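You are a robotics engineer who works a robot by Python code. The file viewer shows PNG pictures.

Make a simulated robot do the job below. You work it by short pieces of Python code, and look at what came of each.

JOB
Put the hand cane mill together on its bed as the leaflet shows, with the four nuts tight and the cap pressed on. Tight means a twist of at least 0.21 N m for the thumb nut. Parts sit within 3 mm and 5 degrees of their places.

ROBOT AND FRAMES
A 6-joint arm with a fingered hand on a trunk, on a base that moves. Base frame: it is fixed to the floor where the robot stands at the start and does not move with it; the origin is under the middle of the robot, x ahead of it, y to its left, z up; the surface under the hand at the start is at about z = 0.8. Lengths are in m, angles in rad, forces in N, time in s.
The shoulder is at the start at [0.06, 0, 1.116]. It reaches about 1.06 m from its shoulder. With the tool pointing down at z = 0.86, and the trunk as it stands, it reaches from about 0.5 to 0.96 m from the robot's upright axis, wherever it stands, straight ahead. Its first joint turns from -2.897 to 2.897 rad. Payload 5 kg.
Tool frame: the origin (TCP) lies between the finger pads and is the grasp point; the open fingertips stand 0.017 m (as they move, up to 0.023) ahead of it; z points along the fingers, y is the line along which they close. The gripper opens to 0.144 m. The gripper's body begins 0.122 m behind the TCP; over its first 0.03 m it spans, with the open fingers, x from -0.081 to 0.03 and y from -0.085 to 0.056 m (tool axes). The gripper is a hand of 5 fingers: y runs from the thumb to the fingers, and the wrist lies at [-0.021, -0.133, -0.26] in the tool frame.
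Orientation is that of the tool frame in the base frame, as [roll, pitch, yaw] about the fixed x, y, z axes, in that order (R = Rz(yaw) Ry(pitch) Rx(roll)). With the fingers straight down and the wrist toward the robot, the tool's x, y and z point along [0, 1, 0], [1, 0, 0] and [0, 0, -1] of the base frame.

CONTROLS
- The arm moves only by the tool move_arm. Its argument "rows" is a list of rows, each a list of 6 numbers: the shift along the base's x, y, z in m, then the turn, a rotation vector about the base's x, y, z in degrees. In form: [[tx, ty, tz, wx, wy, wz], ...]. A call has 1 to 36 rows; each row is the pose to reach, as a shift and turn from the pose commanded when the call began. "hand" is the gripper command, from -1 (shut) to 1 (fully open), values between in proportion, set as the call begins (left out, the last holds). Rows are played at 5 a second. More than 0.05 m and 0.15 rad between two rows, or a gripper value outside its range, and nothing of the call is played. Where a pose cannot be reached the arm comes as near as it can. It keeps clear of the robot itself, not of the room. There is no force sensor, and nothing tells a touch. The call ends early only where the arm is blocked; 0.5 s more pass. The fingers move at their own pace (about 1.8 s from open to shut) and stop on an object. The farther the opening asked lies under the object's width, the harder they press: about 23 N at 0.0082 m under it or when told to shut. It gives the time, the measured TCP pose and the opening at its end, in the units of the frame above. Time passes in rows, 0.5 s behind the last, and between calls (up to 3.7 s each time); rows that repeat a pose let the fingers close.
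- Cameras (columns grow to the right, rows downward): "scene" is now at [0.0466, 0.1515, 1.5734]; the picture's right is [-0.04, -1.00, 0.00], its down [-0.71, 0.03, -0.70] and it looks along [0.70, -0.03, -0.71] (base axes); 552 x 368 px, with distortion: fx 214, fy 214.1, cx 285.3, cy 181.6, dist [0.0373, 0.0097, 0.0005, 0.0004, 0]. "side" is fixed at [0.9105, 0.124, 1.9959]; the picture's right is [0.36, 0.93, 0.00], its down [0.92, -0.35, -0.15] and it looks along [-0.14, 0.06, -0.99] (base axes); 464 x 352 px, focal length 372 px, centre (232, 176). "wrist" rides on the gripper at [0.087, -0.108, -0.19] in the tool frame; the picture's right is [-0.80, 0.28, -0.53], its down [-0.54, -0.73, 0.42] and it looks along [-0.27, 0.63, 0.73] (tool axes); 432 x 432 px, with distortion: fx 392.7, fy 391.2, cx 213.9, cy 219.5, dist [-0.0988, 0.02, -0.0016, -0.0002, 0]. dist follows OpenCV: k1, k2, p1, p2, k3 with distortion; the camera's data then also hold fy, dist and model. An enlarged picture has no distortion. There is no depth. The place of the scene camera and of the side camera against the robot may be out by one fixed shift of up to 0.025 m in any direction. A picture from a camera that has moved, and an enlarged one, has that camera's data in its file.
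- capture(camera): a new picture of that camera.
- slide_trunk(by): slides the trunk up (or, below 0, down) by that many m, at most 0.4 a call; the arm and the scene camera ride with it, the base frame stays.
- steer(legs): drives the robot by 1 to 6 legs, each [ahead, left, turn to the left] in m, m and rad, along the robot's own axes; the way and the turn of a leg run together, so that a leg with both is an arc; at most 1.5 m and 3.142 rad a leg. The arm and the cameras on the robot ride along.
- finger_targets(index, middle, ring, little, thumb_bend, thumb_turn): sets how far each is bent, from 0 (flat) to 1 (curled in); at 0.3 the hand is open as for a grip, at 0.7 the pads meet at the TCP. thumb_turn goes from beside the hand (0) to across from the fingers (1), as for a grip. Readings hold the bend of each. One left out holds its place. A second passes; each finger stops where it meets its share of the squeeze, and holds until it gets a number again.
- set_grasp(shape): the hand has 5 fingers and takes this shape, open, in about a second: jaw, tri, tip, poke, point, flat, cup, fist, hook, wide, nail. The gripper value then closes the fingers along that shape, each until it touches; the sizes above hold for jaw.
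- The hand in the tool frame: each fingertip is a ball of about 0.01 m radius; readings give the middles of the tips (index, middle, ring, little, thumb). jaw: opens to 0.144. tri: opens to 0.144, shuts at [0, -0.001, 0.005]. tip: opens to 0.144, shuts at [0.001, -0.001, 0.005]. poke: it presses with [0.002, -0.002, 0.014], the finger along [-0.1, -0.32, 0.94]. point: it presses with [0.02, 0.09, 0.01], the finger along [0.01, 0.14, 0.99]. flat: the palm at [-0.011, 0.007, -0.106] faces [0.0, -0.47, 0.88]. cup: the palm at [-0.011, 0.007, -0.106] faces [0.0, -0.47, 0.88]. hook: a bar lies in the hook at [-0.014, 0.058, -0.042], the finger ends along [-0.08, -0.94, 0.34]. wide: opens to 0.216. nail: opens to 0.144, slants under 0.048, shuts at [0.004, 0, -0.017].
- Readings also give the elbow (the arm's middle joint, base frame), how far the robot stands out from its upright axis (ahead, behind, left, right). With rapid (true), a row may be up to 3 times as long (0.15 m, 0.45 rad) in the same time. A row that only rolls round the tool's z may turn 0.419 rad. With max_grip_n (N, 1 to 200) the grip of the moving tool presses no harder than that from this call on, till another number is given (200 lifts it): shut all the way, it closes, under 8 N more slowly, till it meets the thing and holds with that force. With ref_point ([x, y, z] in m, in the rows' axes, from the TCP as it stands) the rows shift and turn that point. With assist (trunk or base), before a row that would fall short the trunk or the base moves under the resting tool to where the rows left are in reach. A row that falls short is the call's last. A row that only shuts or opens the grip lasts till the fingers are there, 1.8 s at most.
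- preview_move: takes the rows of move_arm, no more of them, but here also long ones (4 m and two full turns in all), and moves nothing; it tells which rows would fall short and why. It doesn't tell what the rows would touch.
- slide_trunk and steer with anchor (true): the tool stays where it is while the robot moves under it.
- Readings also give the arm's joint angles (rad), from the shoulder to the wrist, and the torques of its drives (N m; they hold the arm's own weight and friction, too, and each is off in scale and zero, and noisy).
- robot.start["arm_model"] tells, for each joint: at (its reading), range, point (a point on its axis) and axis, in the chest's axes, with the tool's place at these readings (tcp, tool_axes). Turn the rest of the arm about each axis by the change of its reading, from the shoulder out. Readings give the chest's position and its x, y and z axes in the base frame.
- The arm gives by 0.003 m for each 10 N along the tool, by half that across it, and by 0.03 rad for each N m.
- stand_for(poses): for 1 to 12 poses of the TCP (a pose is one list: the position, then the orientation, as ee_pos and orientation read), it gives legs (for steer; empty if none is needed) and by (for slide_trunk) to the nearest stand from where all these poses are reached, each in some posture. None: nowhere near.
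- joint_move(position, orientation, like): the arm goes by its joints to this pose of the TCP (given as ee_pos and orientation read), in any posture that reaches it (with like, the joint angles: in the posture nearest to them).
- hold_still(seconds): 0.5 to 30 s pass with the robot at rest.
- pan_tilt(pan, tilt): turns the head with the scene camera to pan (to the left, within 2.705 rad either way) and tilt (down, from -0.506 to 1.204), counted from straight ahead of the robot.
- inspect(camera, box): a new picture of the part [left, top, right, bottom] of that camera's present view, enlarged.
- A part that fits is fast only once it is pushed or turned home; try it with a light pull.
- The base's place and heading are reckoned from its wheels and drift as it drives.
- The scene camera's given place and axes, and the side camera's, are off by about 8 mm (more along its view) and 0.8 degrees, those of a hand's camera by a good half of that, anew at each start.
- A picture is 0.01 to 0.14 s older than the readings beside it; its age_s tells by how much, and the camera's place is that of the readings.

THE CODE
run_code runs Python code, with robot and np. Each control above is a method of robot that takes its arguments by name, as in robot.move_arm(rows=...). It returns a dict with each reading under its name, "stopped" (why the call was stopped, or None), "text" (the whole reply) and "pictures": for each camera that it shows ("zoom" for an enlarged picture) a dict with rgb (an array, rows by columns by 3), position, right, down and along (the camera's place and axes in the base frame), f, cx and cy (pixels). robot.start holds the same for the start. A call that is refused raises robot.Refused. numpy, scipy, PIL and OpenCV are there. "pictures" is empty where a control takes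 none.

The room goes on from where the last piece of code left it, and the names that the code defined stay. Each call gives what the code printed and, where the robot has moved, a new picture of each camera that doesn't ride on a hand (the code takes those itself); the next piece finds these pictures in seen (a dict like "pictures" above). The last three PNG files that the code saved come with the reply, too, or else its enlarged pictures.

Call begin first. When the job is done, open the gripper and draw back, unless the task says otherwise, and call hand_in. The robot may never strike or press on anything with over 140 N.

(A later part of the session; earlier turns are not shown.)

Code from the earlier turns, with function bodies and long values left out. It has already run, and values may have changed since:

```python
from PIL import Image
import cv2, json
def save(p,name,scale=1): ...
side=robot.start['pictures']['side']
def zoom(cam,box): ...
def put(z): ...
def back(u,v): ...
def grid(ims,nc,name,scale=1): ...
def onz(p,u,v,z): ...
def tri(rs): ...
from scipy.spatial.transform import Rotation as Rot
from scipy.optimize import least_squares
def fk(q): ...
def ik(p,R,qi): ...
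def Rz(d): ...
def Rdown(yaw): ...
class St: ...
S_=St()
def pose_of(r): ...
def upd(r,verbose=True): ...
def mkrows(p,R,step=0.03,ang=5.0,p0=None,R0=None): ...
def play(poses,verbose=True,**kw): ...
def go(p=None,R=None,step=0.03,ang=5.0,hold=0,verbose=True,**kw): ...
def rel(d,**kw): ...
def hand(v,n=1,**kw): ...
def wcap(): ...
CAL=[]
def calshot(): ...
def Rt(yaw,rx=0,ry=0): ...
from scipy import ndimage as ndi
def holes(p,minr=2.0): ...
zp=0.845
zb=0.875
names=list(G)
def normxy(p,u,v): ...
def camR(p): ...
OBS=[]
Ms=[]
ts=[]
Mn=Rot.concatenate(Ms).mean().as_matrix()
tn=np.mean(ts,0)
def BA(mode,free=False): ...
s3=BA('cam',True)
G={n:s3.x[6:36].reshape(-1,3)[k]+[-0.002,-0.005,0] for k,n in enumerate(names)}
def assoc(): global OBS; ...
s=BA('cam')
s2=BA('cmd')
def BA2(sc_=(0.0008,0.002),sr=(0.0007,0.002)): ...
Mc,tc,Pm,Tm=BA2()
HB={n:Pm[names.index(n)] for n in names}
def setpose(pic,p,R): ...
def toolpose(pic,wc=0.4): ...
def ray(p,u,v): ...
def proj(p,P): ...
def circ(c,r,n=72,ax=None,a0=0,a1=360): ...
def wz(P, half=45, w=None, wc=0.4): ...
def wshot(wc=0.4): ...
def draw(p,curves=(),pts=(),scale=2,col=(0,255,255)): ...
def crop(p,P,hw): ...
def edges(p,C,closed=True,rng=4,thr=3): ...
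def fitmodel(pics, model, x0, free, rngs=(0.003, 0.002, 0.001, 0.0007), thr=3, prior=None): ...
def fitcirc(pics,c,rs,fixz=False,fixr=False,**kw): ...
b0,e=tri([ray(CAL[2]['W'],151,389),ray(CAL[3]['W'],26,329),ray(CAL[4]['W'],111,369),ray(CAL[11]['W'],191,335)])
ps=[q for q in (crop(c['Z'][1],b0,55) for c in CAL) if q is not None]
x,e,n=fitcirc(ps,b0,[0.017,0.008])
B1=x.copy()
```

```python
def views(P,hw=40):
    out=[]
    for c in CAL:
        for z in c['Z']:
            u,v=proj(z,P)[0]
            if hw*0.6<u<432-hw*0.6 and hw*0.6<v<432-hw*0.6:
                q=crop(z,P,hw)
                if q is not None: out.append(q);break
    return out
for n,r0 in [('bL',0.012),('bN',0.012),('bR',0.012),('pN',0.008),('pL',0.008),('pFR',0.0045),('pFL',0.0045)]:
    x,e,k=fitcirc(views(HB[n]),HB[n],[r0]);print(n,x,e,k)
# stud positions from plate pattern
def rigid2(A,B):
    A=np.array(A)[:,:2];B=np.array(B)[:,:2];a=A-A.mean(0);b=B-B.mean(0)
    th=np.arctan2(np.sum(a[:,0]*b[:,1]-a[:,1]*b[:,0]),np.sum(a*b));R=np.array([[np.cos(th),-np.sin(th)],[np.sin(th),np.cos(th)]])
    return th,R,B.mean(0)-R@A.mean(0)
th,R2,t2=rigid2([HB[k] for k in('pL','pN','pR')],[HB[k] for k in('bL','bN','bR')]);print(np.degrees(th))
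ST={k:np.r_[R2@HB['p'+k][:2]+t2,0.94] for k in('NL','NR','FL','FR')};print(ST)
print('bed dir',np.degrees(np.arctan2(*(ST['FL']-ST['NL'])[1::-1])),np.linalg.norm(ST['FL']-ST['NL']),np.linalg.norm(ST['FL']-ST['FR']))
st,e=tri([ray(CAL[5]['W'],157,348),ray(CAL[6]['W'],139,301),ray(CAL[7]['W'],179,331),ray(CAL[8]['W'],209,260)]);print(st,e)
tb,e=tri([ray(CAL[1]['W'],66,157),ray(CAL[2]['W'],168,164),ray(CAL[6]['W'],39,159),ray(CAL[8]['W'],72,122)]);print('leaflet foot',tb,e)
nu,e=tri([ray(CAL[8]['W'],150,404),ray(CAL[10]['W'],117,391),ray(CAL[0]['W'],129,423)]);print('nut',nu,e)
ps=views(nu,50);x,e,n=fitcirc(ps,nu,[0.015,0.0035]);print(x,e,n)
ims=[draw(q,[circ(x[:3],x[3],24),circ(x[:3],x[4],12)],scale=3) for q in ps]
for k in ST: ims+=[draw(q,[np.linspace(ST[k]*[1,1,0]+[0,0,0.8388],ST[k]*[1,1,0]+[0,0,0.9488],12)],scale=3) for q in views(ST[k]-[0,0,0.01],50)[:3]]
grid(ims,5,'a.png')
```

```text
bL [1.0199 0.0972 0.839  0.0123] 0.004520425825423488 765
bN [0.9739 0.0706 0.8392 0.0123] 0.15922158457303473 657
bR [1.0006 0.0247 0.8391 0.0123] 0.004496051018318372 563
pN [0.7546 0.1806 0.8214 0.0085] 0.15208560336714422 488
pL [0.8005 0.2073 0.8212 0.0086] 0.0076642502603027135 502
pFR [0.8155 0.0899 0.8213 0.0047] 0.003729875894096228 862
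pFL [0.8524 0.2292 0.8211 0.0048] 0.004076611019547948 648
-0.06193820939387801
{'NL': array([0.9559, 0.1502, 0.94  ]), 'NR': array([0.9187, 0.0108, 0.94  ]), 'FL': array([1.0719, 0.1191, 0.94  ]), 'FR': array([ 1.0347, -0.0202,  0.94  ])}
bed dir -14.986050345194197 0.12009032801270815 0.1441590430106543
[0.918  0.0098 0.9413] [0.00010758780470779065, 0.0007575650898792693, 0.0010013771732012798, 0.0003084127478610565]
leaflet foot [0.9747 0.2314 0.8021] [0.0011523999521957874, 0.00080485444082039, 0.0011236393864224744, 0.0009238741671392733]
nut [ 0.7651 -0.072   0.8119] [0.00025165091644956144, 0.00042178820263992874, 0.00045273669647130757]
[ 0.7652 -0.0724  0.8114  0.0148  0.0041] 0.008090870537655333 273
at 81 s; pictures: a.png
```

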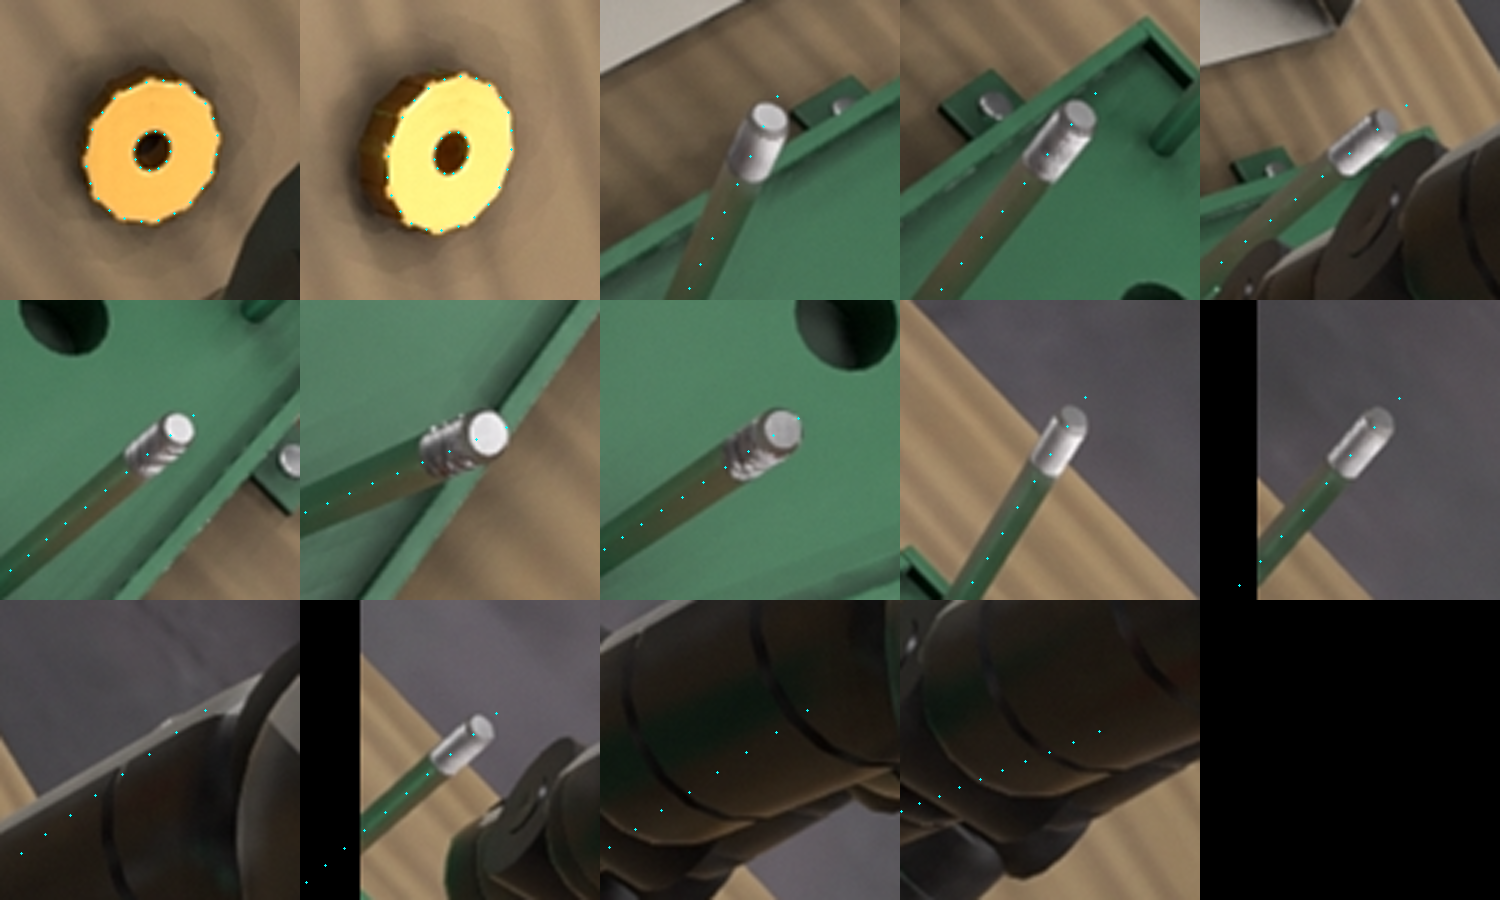

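```python
for k in ST:
    c0=ST[k]*[1,1,0]+[-0.0005,-0.0005,0.942];ps=views(c0,20)
    x,e,n=fitmodel(ps,lambda x,p:[(circ(x[:3],x[3],36),True)],np.r_[c0,0.003],[0,1,2],rngs=(0.0012,0.0008,0.0006),thr=8);print(k,x,e,n)
r=robot.slide_trunk(by=-0.08,anchor=True);upd(r);print(r['joint angles'],r['chest position'],r['stands out'])
def op(w): return float(np.clip(w/0.072-1,-1,1))
go((0.7329,0.046,0.95),Rdown(-15),hand=op(0.06));print(S_.r['joint angles'])
go((0.7329,0.046,0.865),hold=2);print(S_.r['joint angles'])
w=wshot();z=wz(B1[:3],60,w)
x,e,n=fitcirc([z],B1[:3],B1[3:],fixz=True);print(x,e)
grid([draw(w,[circ(B1[:3],0.017,24)]),draw(z,[circ(B1[:3],0.017,24),circ(B1[:3]-[0,0,0.008],0.017,24),circ(B1[:3]-[0,0,0.024],0.0115,24)])],2,'a.png')
```

```text
NL [0.9557 0.15   0.9424 0.003 ] 0.14437339970979524 440
NR [0.9187 0.0107 0.9425 0.003 ] 0.12597319588732417 194
FL [1.0721 0.119  0.942  0.003 ] 0.1674396168188299 324
FR [ 1.0349 -0.0204  0.9421  0.003 ] 0.16389924765211783 172
t=84.6 pos [0.739  0.1008 1.0008] err mm [0.  0.8 0.3] deg [ 0.16 -0.07 -0.12] w 0.1366 stop None
[0.161, -0.033, 0.0, 1.752, -0.22, 1.367, -0.745] [0.2135, 0.1235, 0.9553] [0.648, 0.319, 0.319, 0.319]
t=86.7 pos [0.7331 0.0455 0.9497] err mm [ 0.2 -0.5 -0.3] deg [ 0.4  -0.26  0.06] w 0.0585 stop None
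[0.202, -0.311, 0.0, 2.21, -0.234, 0.693, -0.08]
t=88.0 pos [0.7313 0.0449 0.8644] err mm [-1.6 -1.1 -0.6] deg [0.2  0.1  0.11] w 0.0597 stop None
[0.201, -0.218, 0.0, 2.351, -0.199, 0.421, 0.031]
[0.7331 0.0453 0.8233 0.017  0.009 ] 0.013213525580733297
at 88 s; pictures: scene, side, a.png
```

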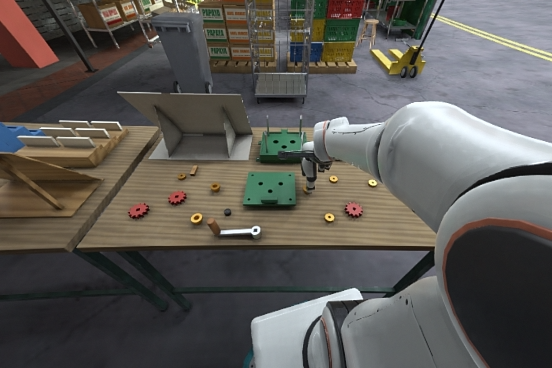

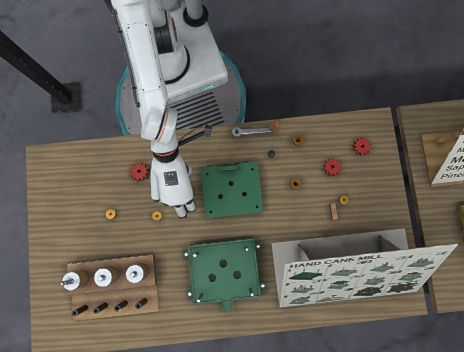

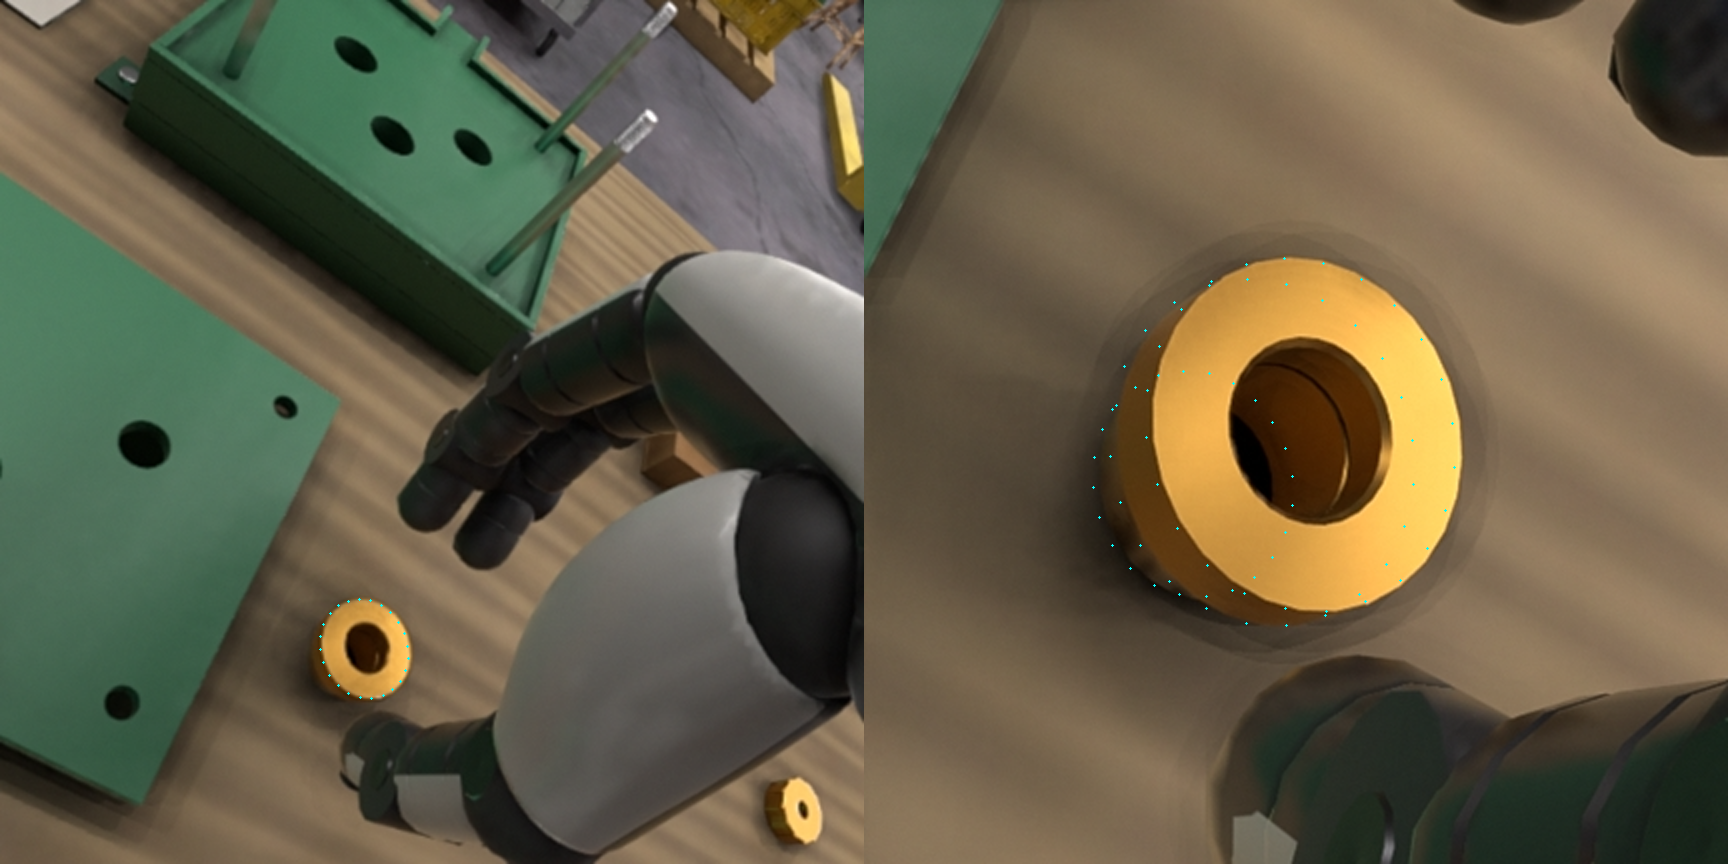

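```python
def tips(): return np.array(S_.r['fingertips'])[[0,1,4]]
def tool2w(v,T=None):
    p,R=T if T is not None else (S_.p,S_.R); return p+R@np.array(v)
def w2tool(P,T): return T[1].T@(np.array(P)-T[0])
hand(op(0.05),verbose=False)
tgt=np.array([0.7330,0.0457,0.8245])-S_.R@[0,0.0015,0]
go(tgt,step=0.012,hold=1);print(tips())
w0=wshot();z0=wz(B1[:3],70,w0)
hand(-1,n=3,max_grip_n=10);print(tips())
w1=wshot();z1=wz(B1[:3],70,w1)
rel([0,0,0.04],step=0.008,hold=1);print(tips())
w2=wshot();z2=wz(B1[:3]+[0,0,0.04],70,w2)
s1=zoom('scene',[290,160,330,200])
grid([z0,z1,z2,s1],4,'a.png')
```

```text
t=90.5 pos [0.7295 0.0462 0.8248] err mm [-2.1  0.1  0.3] deg [0.2  0.1  0.11] w 0.0519 stop None
[[ 0.0121  0.0347  0.0052]
 [-0.0116  0.0353  0.0049]
 [ 0.0004 -0.0373  0.0035]]
t=93.6 pos [0.7296 0.0463 0.8251] err mm [-2.   0.2  0.6] deg [ 0.17 -0.01  0.11] w 0.0 stop None
[[ 0.0115  0.005   0.0049]
 [-0.0124  0.0055  0.0049]
 [-0.0006 -0.0082  0.0027]]
t=95.3 pos [0.7305 0.046  0.8643] err mm [-1.1 -0.1 -0.2] deg [ 0.17 -0.01  0.11] w 0.0 stop None
[[ 0.0115  0.005   0.0049]
 [-0.0124  0.0055  0.0049]
 [-0.0006 -0.0082  0.0027]]
at 95 s; pictures: scene, side
```

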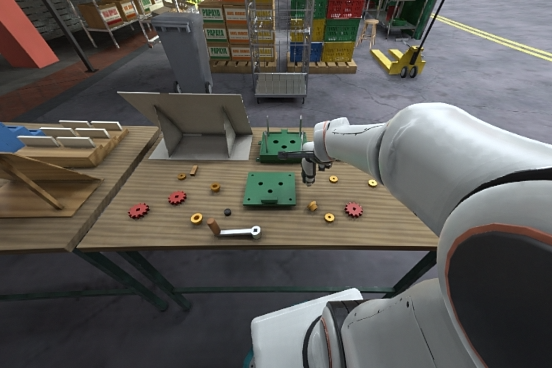

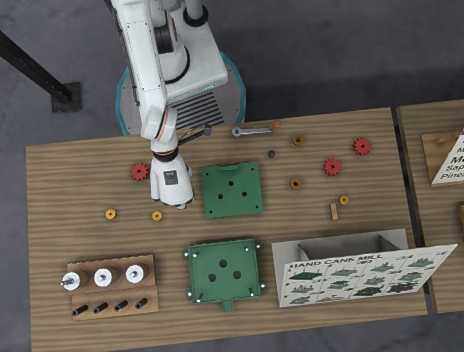

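```python
s2=zoom('scene',[295,185,335,225]);s3_=zoom('side',[140,150,210,210])
grid([z0,z1,w1,w2,s2,s3_],3,'a.png')
```

```text
at 95 s; pictures: a.png
```

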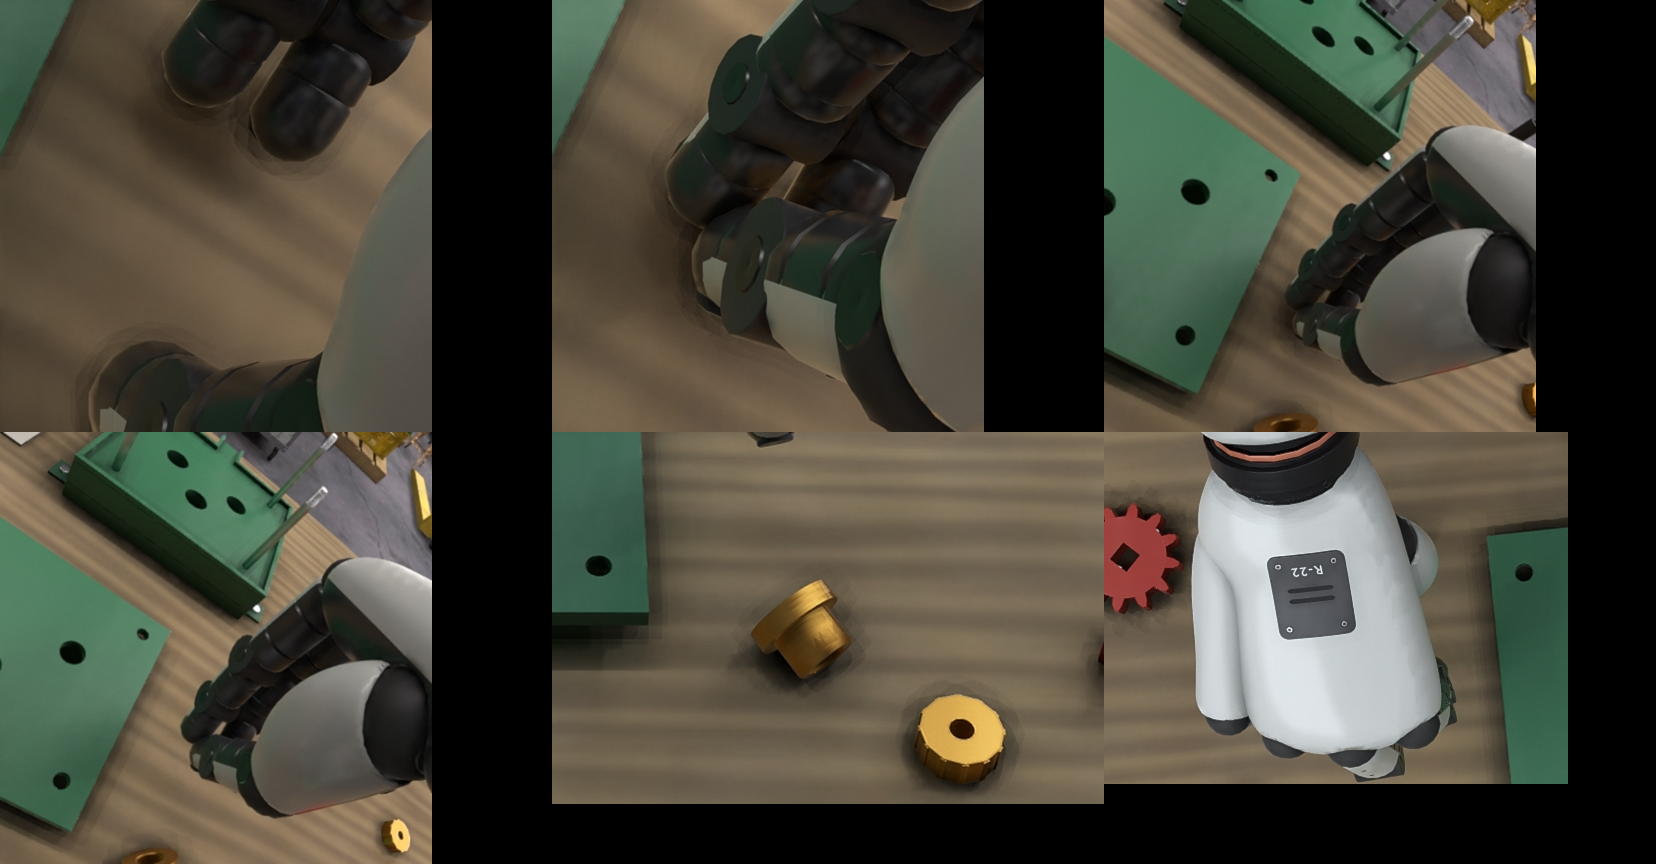

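```python
go((0.78,-0.10,1.02),Rdown(0),hand=op(0.07),hold=1)
sn=robot.capture(camera='side')['pictures']['side']
a=np.asarray(side['rgb']).astype(np.uint8);b=np.asarray(sn['rgb']).astype(np.uint8)
grid([a[100:340,40:400],b[100:340,40:400]],1,'a.png',2.5)
grid([draw(w0,[circ(B1[:3],0.017,24)],[tool2w(t,w0['tool']) for t in [(0.0121,0.0347,0.0052),(-0.0116,0.0353,0.0049),(0.0004,-0.0373,0.0035)]]),zoom('side',[150,130,220,200]),zoom('scene',[285,180,345,230])],2,'b.png')
```

```text
t=98.2 pos [ 0.7802 -0.0996  1.0194] err mm [ 0.2  0.4 -0.6] deg [ 0.11 -0.15 -0.1 ] w 0.0693 stop None
at 98 s; pictures: scene, side, a.png, b.png
```

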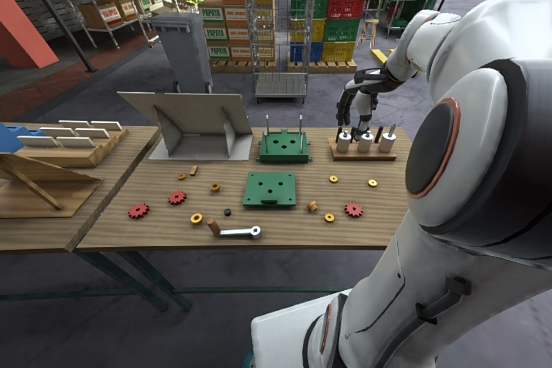

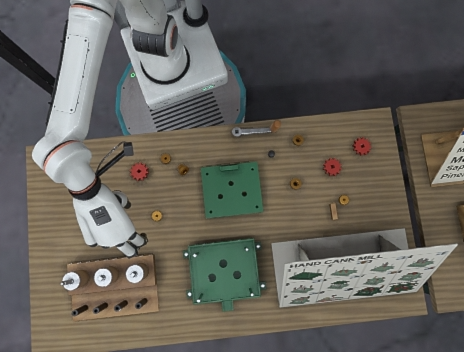

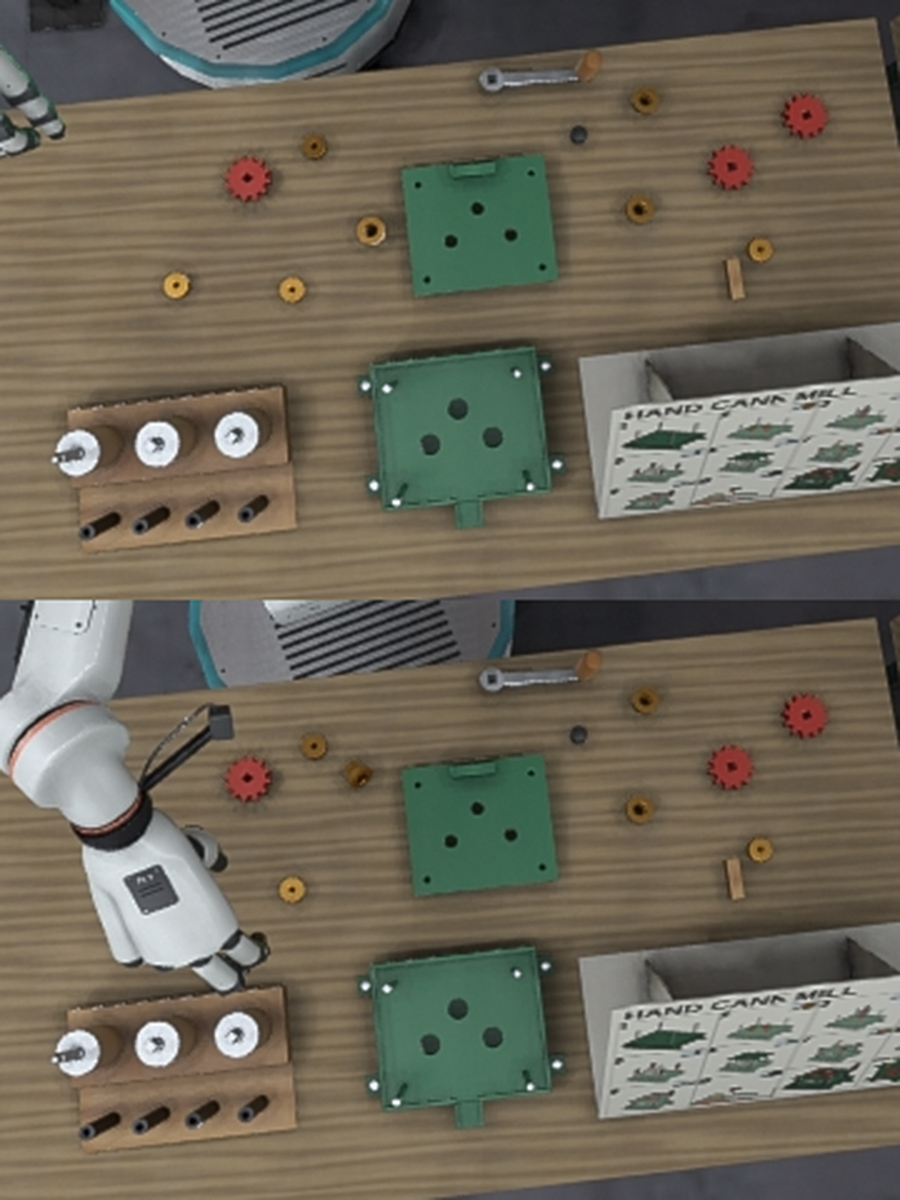

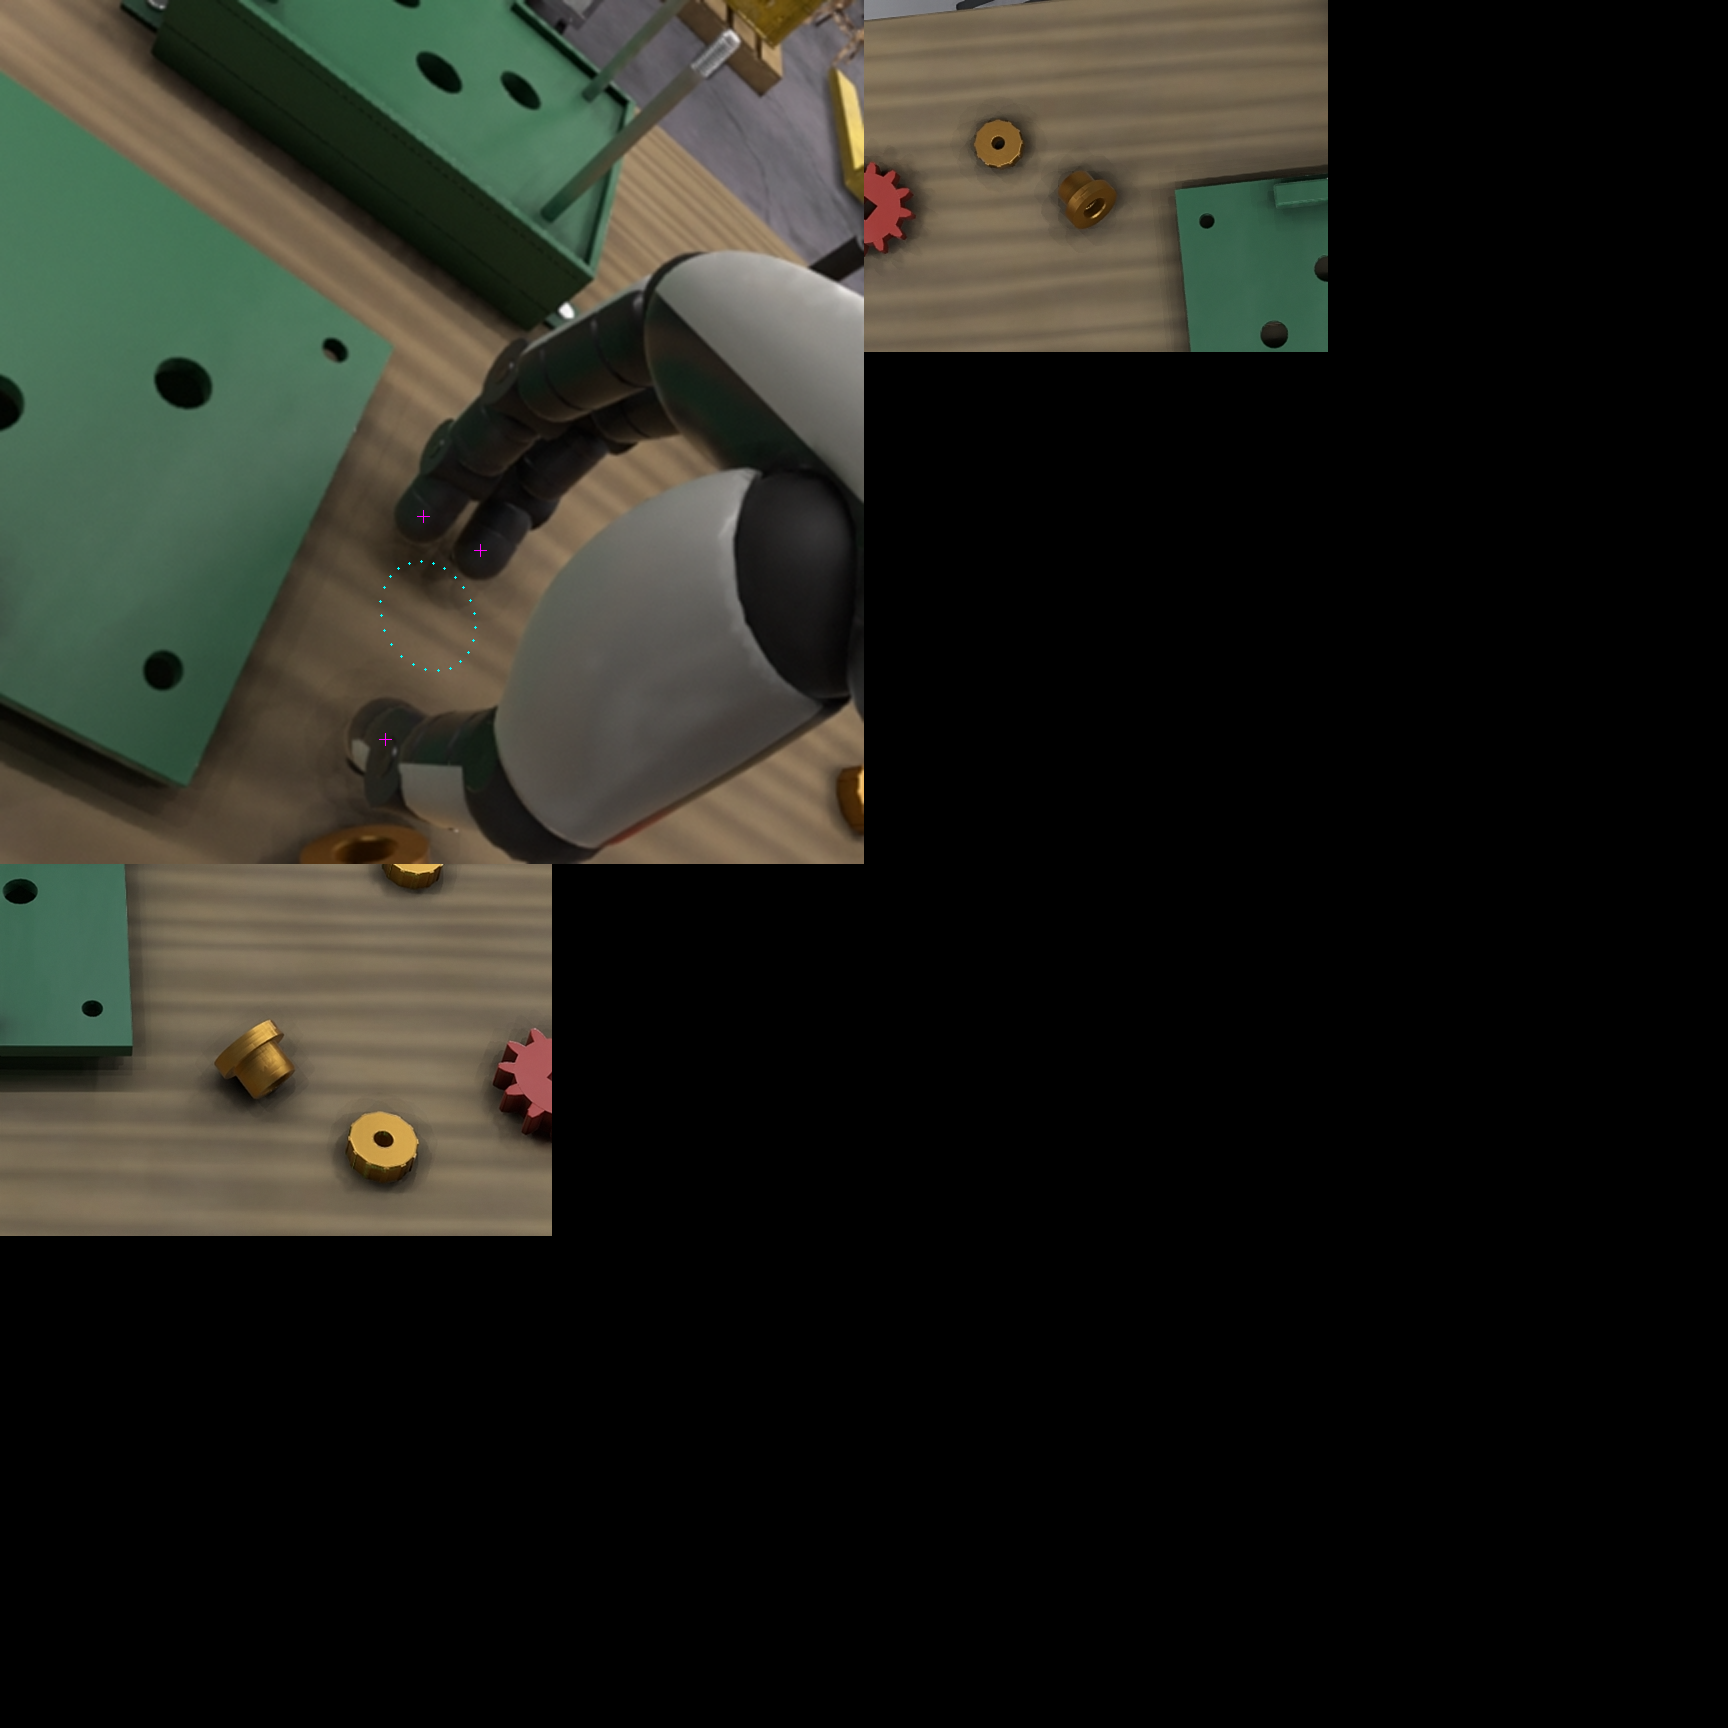

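```python
STUD={k:np.array(v) for k,v in dict(NL=[0.9557,0.15,0.9423],NR=[0.9187,0.0107,0.9423],FL=[1.072,0.119,0.9423],FR=[1.0349,-0.0203,0.9423]).items()}
zs=[zoom('side',[190,155,270,222]),zoom('side',[182,235,272,310])]
obs=[]
for z in zs:
    for cc,rr in holes(z):
        P=onz(z,*cc,0.85)
        n=min(names,key=lambda n:np.linalg.norm(HB[n][:2]-P[:2]));print(n,P-HB[n]);obs.append((HB[n],normxy(z,*cc)))
Rs0=camR(side);ps0=np.array(side['position'])
def fs(x):
    R=Rs0@Rot.from_rotvec(x[:3]).as_matrix();res=[]
    for P,o in obs:
        X=R.T@(P-ps0-x[3:]);res+=list((X[:2]/X[2]-o)*1.15/0.0002)
    return np.r_[res,x[:3]/0.014,x[3:]/0.02]
s=least_squares(fs,np.zeros(6),x_scale=1e-3);print(s.x,s.fun)
SIDE_R=Rs0@Rot.from_rotvec(s.x[:3]).as_matrix();SIDE_p=ps0+s.x[3:]
def sfix(z):
    q=dict(z);q['position']=SIDE_p;q['right'],q['down'],q['along']=SIDE_R.T;return q
SD=sfix(side)
def sz(P,half=30):
    u,v=proj(SD,P)[0];return sfix(zoom('side',[round(u-half*1.318),round(v-half),round(u+half*1.318),round(v+half)]))
PARTS={}
for n,(u,v,z) in dict(B1=(188.5,192.5,0.8233),B2=(295.5,183.7,0.8233),B3=(298,140.3,0.8233),N1=(156.5,215.6,0.8114),N2=(110.5,214,0.8114),N3=(165.7,158.5,0.8114),N4=(344,199.7,0.8114),G1=(139.5,171.5,0.812),G2=(332.5,167,0.812),G3=(362,146,0.812),cap=(271,154,0.815),tip=(184,170,0.816)).items():
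    PARTS[n]=onz(SD,u,v,z);print(n,PARTS[n],np.linalg.norm(PARTS[n][:2]-[0.2135,0.1235]))
z=sz(PARTS['tip'],25);save(z,'a.png',2);ztip=z
```

```text
pNL [ 0.0098 -0.0047  0.0293]
pNR [ 0.0109 -0.0033  0.0288]
pN [ 0.0101 -0.0038  0.0291]
pL [ 0.0094 -0.0039  0.0291]
pR [ 0.0101 -0.0031  0.029 ]
pFL [ 0.0089 -0.0039  0.029 ]
pFR [ 0.0098 -0.0025  0.0288]
bN [ 0.0093 -0.0028  0.0112]
bL [ 0.0094 -0.0025  0.0112]
bR [ 0.0096 -0.0029  0.0112]
[-0.0007 -0.0045  0.0045 -0.0073  0.0085 -0.0169] [ 0.4042  0.5215 -0.2649  0.051   0.0163  0.0054  0.2886  0.0359 -0.5006 -0.2321  0.1379 -0.2034 -0.3819  0.1499  0.1603 -0.1821  0.177   0.1343 -0.0435
 -0.2631 -0.0479 -0.3231  0.3216 -0.3642  0.4254 -0.844 ]
B1 [0.7356 0.047  0.8233] 0.527634241534497
B2 [0.8308 0.369  0.8233] 0.6643078231621159
B3 [0.7049 0.4302 0.8233] 0.5792860500635193
N1 [ 0.7658 -0.0722  0.8114] 0.5859017008571257
N2 [ 0.7089 -0.2049  0.8114] 0.5944216655660258
N3 [0.6047 0.0158 0.8114] 0.40580337614749273
N4 [0.9318 0.4936 0.8114] 0.8080928046774196
G1 [ 0.6144 -0.0761  0.812 ] 0.44785918960561905
G2 [0.8232 0.5015 0.812 ] 0.7173878301523177
G3 [0.7947 0.617  0.812 ] 0.7623973786901762
cap [0.7137 0.3347 0.815 ] 0.5429992237820697
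tip [0.662  0.0579 0.816 ] 0.45327297567969194
at 98 s; pictures: a.png
```

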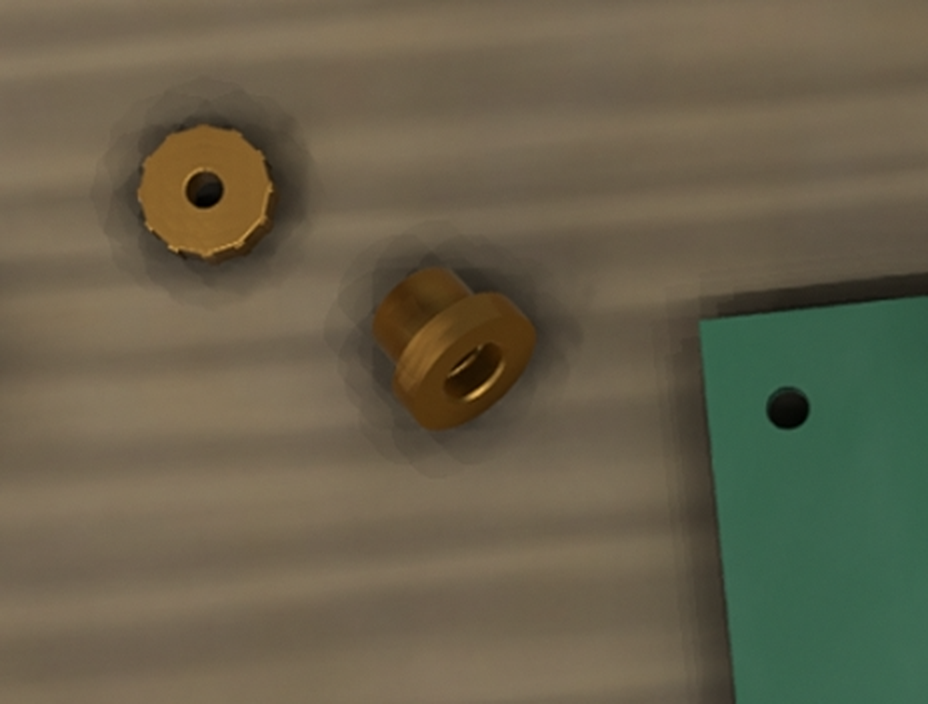

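```python
def prev(p,R):
    row=[float(x) for x in np.r_[np.array(p)-S_.p,Rot.from_matrix(R@S_.R.T).as_rotvec(degrees=True)]]
    return robot.preview_move(rows=[row])['text']
go((0.85,-0.05,1.18),Rdown(0),hand=op(0.034))
HV=[]
def handview(R,name):
    print(prev(S_.p,R))
    go(S_.p,R,ang=8,hold=1);print(S_.r['joint angles'])
    z=sz(tool2w([-0.02,-0.01,-0.08]),58);z['tool']=(S_.p.copy(),S_.R.copy());HV.append(z)
R1=Rot.from_euler('y',-70,degrees=True).as_matrix()@Rdown(0)
print(R1)
R2=Rot.from_euler('y',-80,degrees=True).as_matrix()@Rdown(90)
R3=Rot.from_euler('x',80,degrees=True).as_matrix()@Rdown(0)
for R in (R1,R2,R3): print(prev(S_.p,R))
```

```text
t=100.1 pos [ 0.8502 -0.051   1.1799] err mm [ 0.2 -1.  -0.1] deg [-0.06 -0.02 -0.16] w 0.0349 stop None
[[ 0.      0.342   0.9397]
 [ 1.      0.      0.    ]
 [ 0.      0.9397 -0.342 ]]
every row is in reach
fingertips at the last pose, as now bent (base frame): [[0.863, -0.037, 1.204], [0.863, -0.062, 1.204], [0.773, -0.085, 1.197], [0.764, -0.102, 1.199], [0.844, -0.05, 1.152]]
would fall short: row 1 (row 1: joint 6 at its end (1 is at the shoulder); short by 0.001 m and 0.524 rad; another posture of the arm reaches the last pose; with assist the robot looks for a place from which the rows are in reach)
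fingertips at the last pose, as now bent (base frame): [[0.852, -0.023, 1.166], [0.857, -0.023, 1.191], [0.779, -0.06, 1.228], [0.773, -0.062, 1.246], [0.853, -0.078, 1.179]]
every row is in reach
fingertips at the last pose, as now bent (base frame): [[0.877, -0.043, 1.192], [0.877, -0.047, 1.167], [0.84, -0.133, 1.159], [0.838, -0.145, 1.144], [0.822, -0.046, 1.179]]
at 100 s; pictures: scene, side
```

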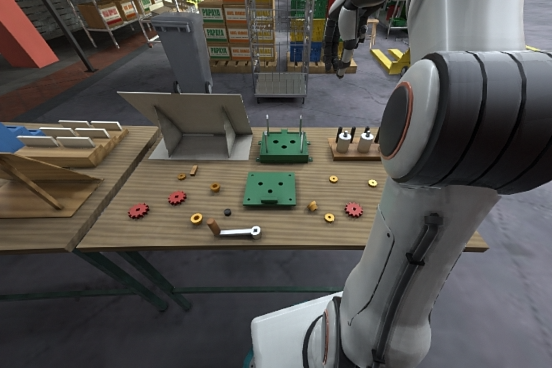

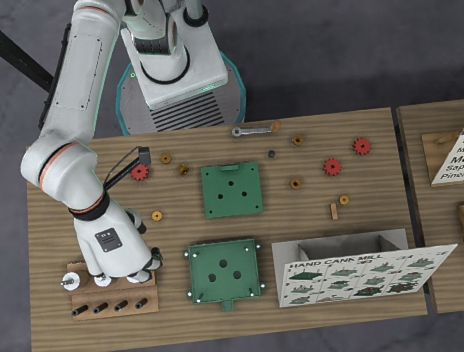

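```python
go((0.86,0.06,1.22),Rdown(0))
handview(Rdown(0),'top')
handview(Rot.from_euler('x',88,degrees=True).as_matrix()@Rdown(0),'x')
go(S_.p,Rdown(0),ang=8)
handview(Rot.from_euler('y',-75,degrees=True).as_matrix()@Rdown(0),'y')
go(S_.p,Rdown(0),ang=8)
def gridover(z,ax,val,r1,r2,scale=2):
    im=draw(z,scale=scale);o=[i for i in range(3) if i!=ax]
    def P(a,b):
        v=np.zeros(3);v[ax]=val;v[o[0]]=a;v[o[1]]=b
        return tuple(int(round(t)) for t in (proj(z,tool2w(v,z['tool']))[0]+0.5)*scale)
    for a in r1:
        cv2.line(im,P(a,r2[0]),P(a,r2[-1]),(255,255,0) if abs(a)<1e-6 else (0,200,255),1);cv2.putText(im,'%s%d'%('xyz'[o[0]],round(a*1e3)),P(a,r2[-1]),0,0.4,(255,255,255),1)
    for b in r2:
        cv2.line(im,P(r1[0],b),P(r1[-1],b),(255,255,0) if abs(b)<1e-6 else (0,200,255),1);cv2.putText(im,'%s%d'%('xyz'[o[1]],round(b*1e3)),P(r1[-1],b),0,0.4,(255,255,255),1)
    return im
Image.fromarray(gridover(HV[1],0,0.01,np.arange(-0.1,0.081,0.02),np.arange(-0.18,0.021,0.02))).save('a.png')
Image.fromarray(gridover(HV[2],1,0.04,np.arange(-0.1,0.061,0.02),np.arange(-0.18,0.021,0.02))).save('b.png')
Image.fromarray(gridover(HV[0],2,-0.09,np.arange(-0.1,0.061,0.02),np.arange(-0.1,0.081,0.02))).save('c.png')
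```

```text
t=101.4 pos [0.8591 0.0602 1.2217] err mm [-0.9  0.2  1.7] deg [-0.   -0.21 -0.05] w 0.0349 stop None
every row is in reach
fingertips at the last pose, as now bent (base frame): [[0.887, 0.073, 1.215], [0.887, 0.048, 1.215], [0.85, 0.025, 1.298], [0.848, 0.008, 1.307], [0.832, 0.06, 1.216]]
t=101.9 pos [0.859  0.0601 1.2214] err mm [-1.   0.1  1.4] deg [ 0.11 -0.21 -0.05] w 0.0349 stop None
[0.188, 0.141, 0.0, 1.072, -0.333, 1.538, -0.63]
every row is in reach
fingertips at the last pose, as now bent (base frame): [[0.887, 0.065, 1.233], [0.887, 0.064, 1.208], [0.85, -0.019, 1.188], [0.848, -0.029, 1.171], [0.832, 0.064, 1.22]]
t=104.7 pos [0.8601 0.0596 1.2196] err mm [ 0.1 -0.4 -0.4] deg [0.06 0.05 0.22] w 0.0349 stop None
[0.625, 0.326, 0.0, 1.51, 0.955, 1.871, -0.881]
t=107.4 pos [0.8594 0.0603 1.2208] err mm [-0.6  0.3  0.8] deg [-0.06  0.09 -0.27] w 0.0349 stop None
every row is in reach
fingertips at the last pose, as now bent (base frame): [[0.871, 0.073, 1.245], [0.871, 0.048, 1.245], [0.782, 0.025, 1.231], [0.772, 0.008, 1.231], [0.856, 0.06, 1.192]]
t=110.5 pos [0.8582 0.0574 1.2198] err mm [-1.8 -2.6 -0.2] deg [0.22 2.37 0.42] w 0.0349 stop None
[0.291, -0.342, 0.0, 2.33, 2.505, 0.946, -3.012]
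t=113.5 pos [0.8587 0.0572 1.2193] err mm [-1.3 -2.8 -0.7] deg [ 0.92  2.21 -0.37] w 0.0349 stop None
at 113 s; pictures: scene, side, a.png, b.png, c.png
```

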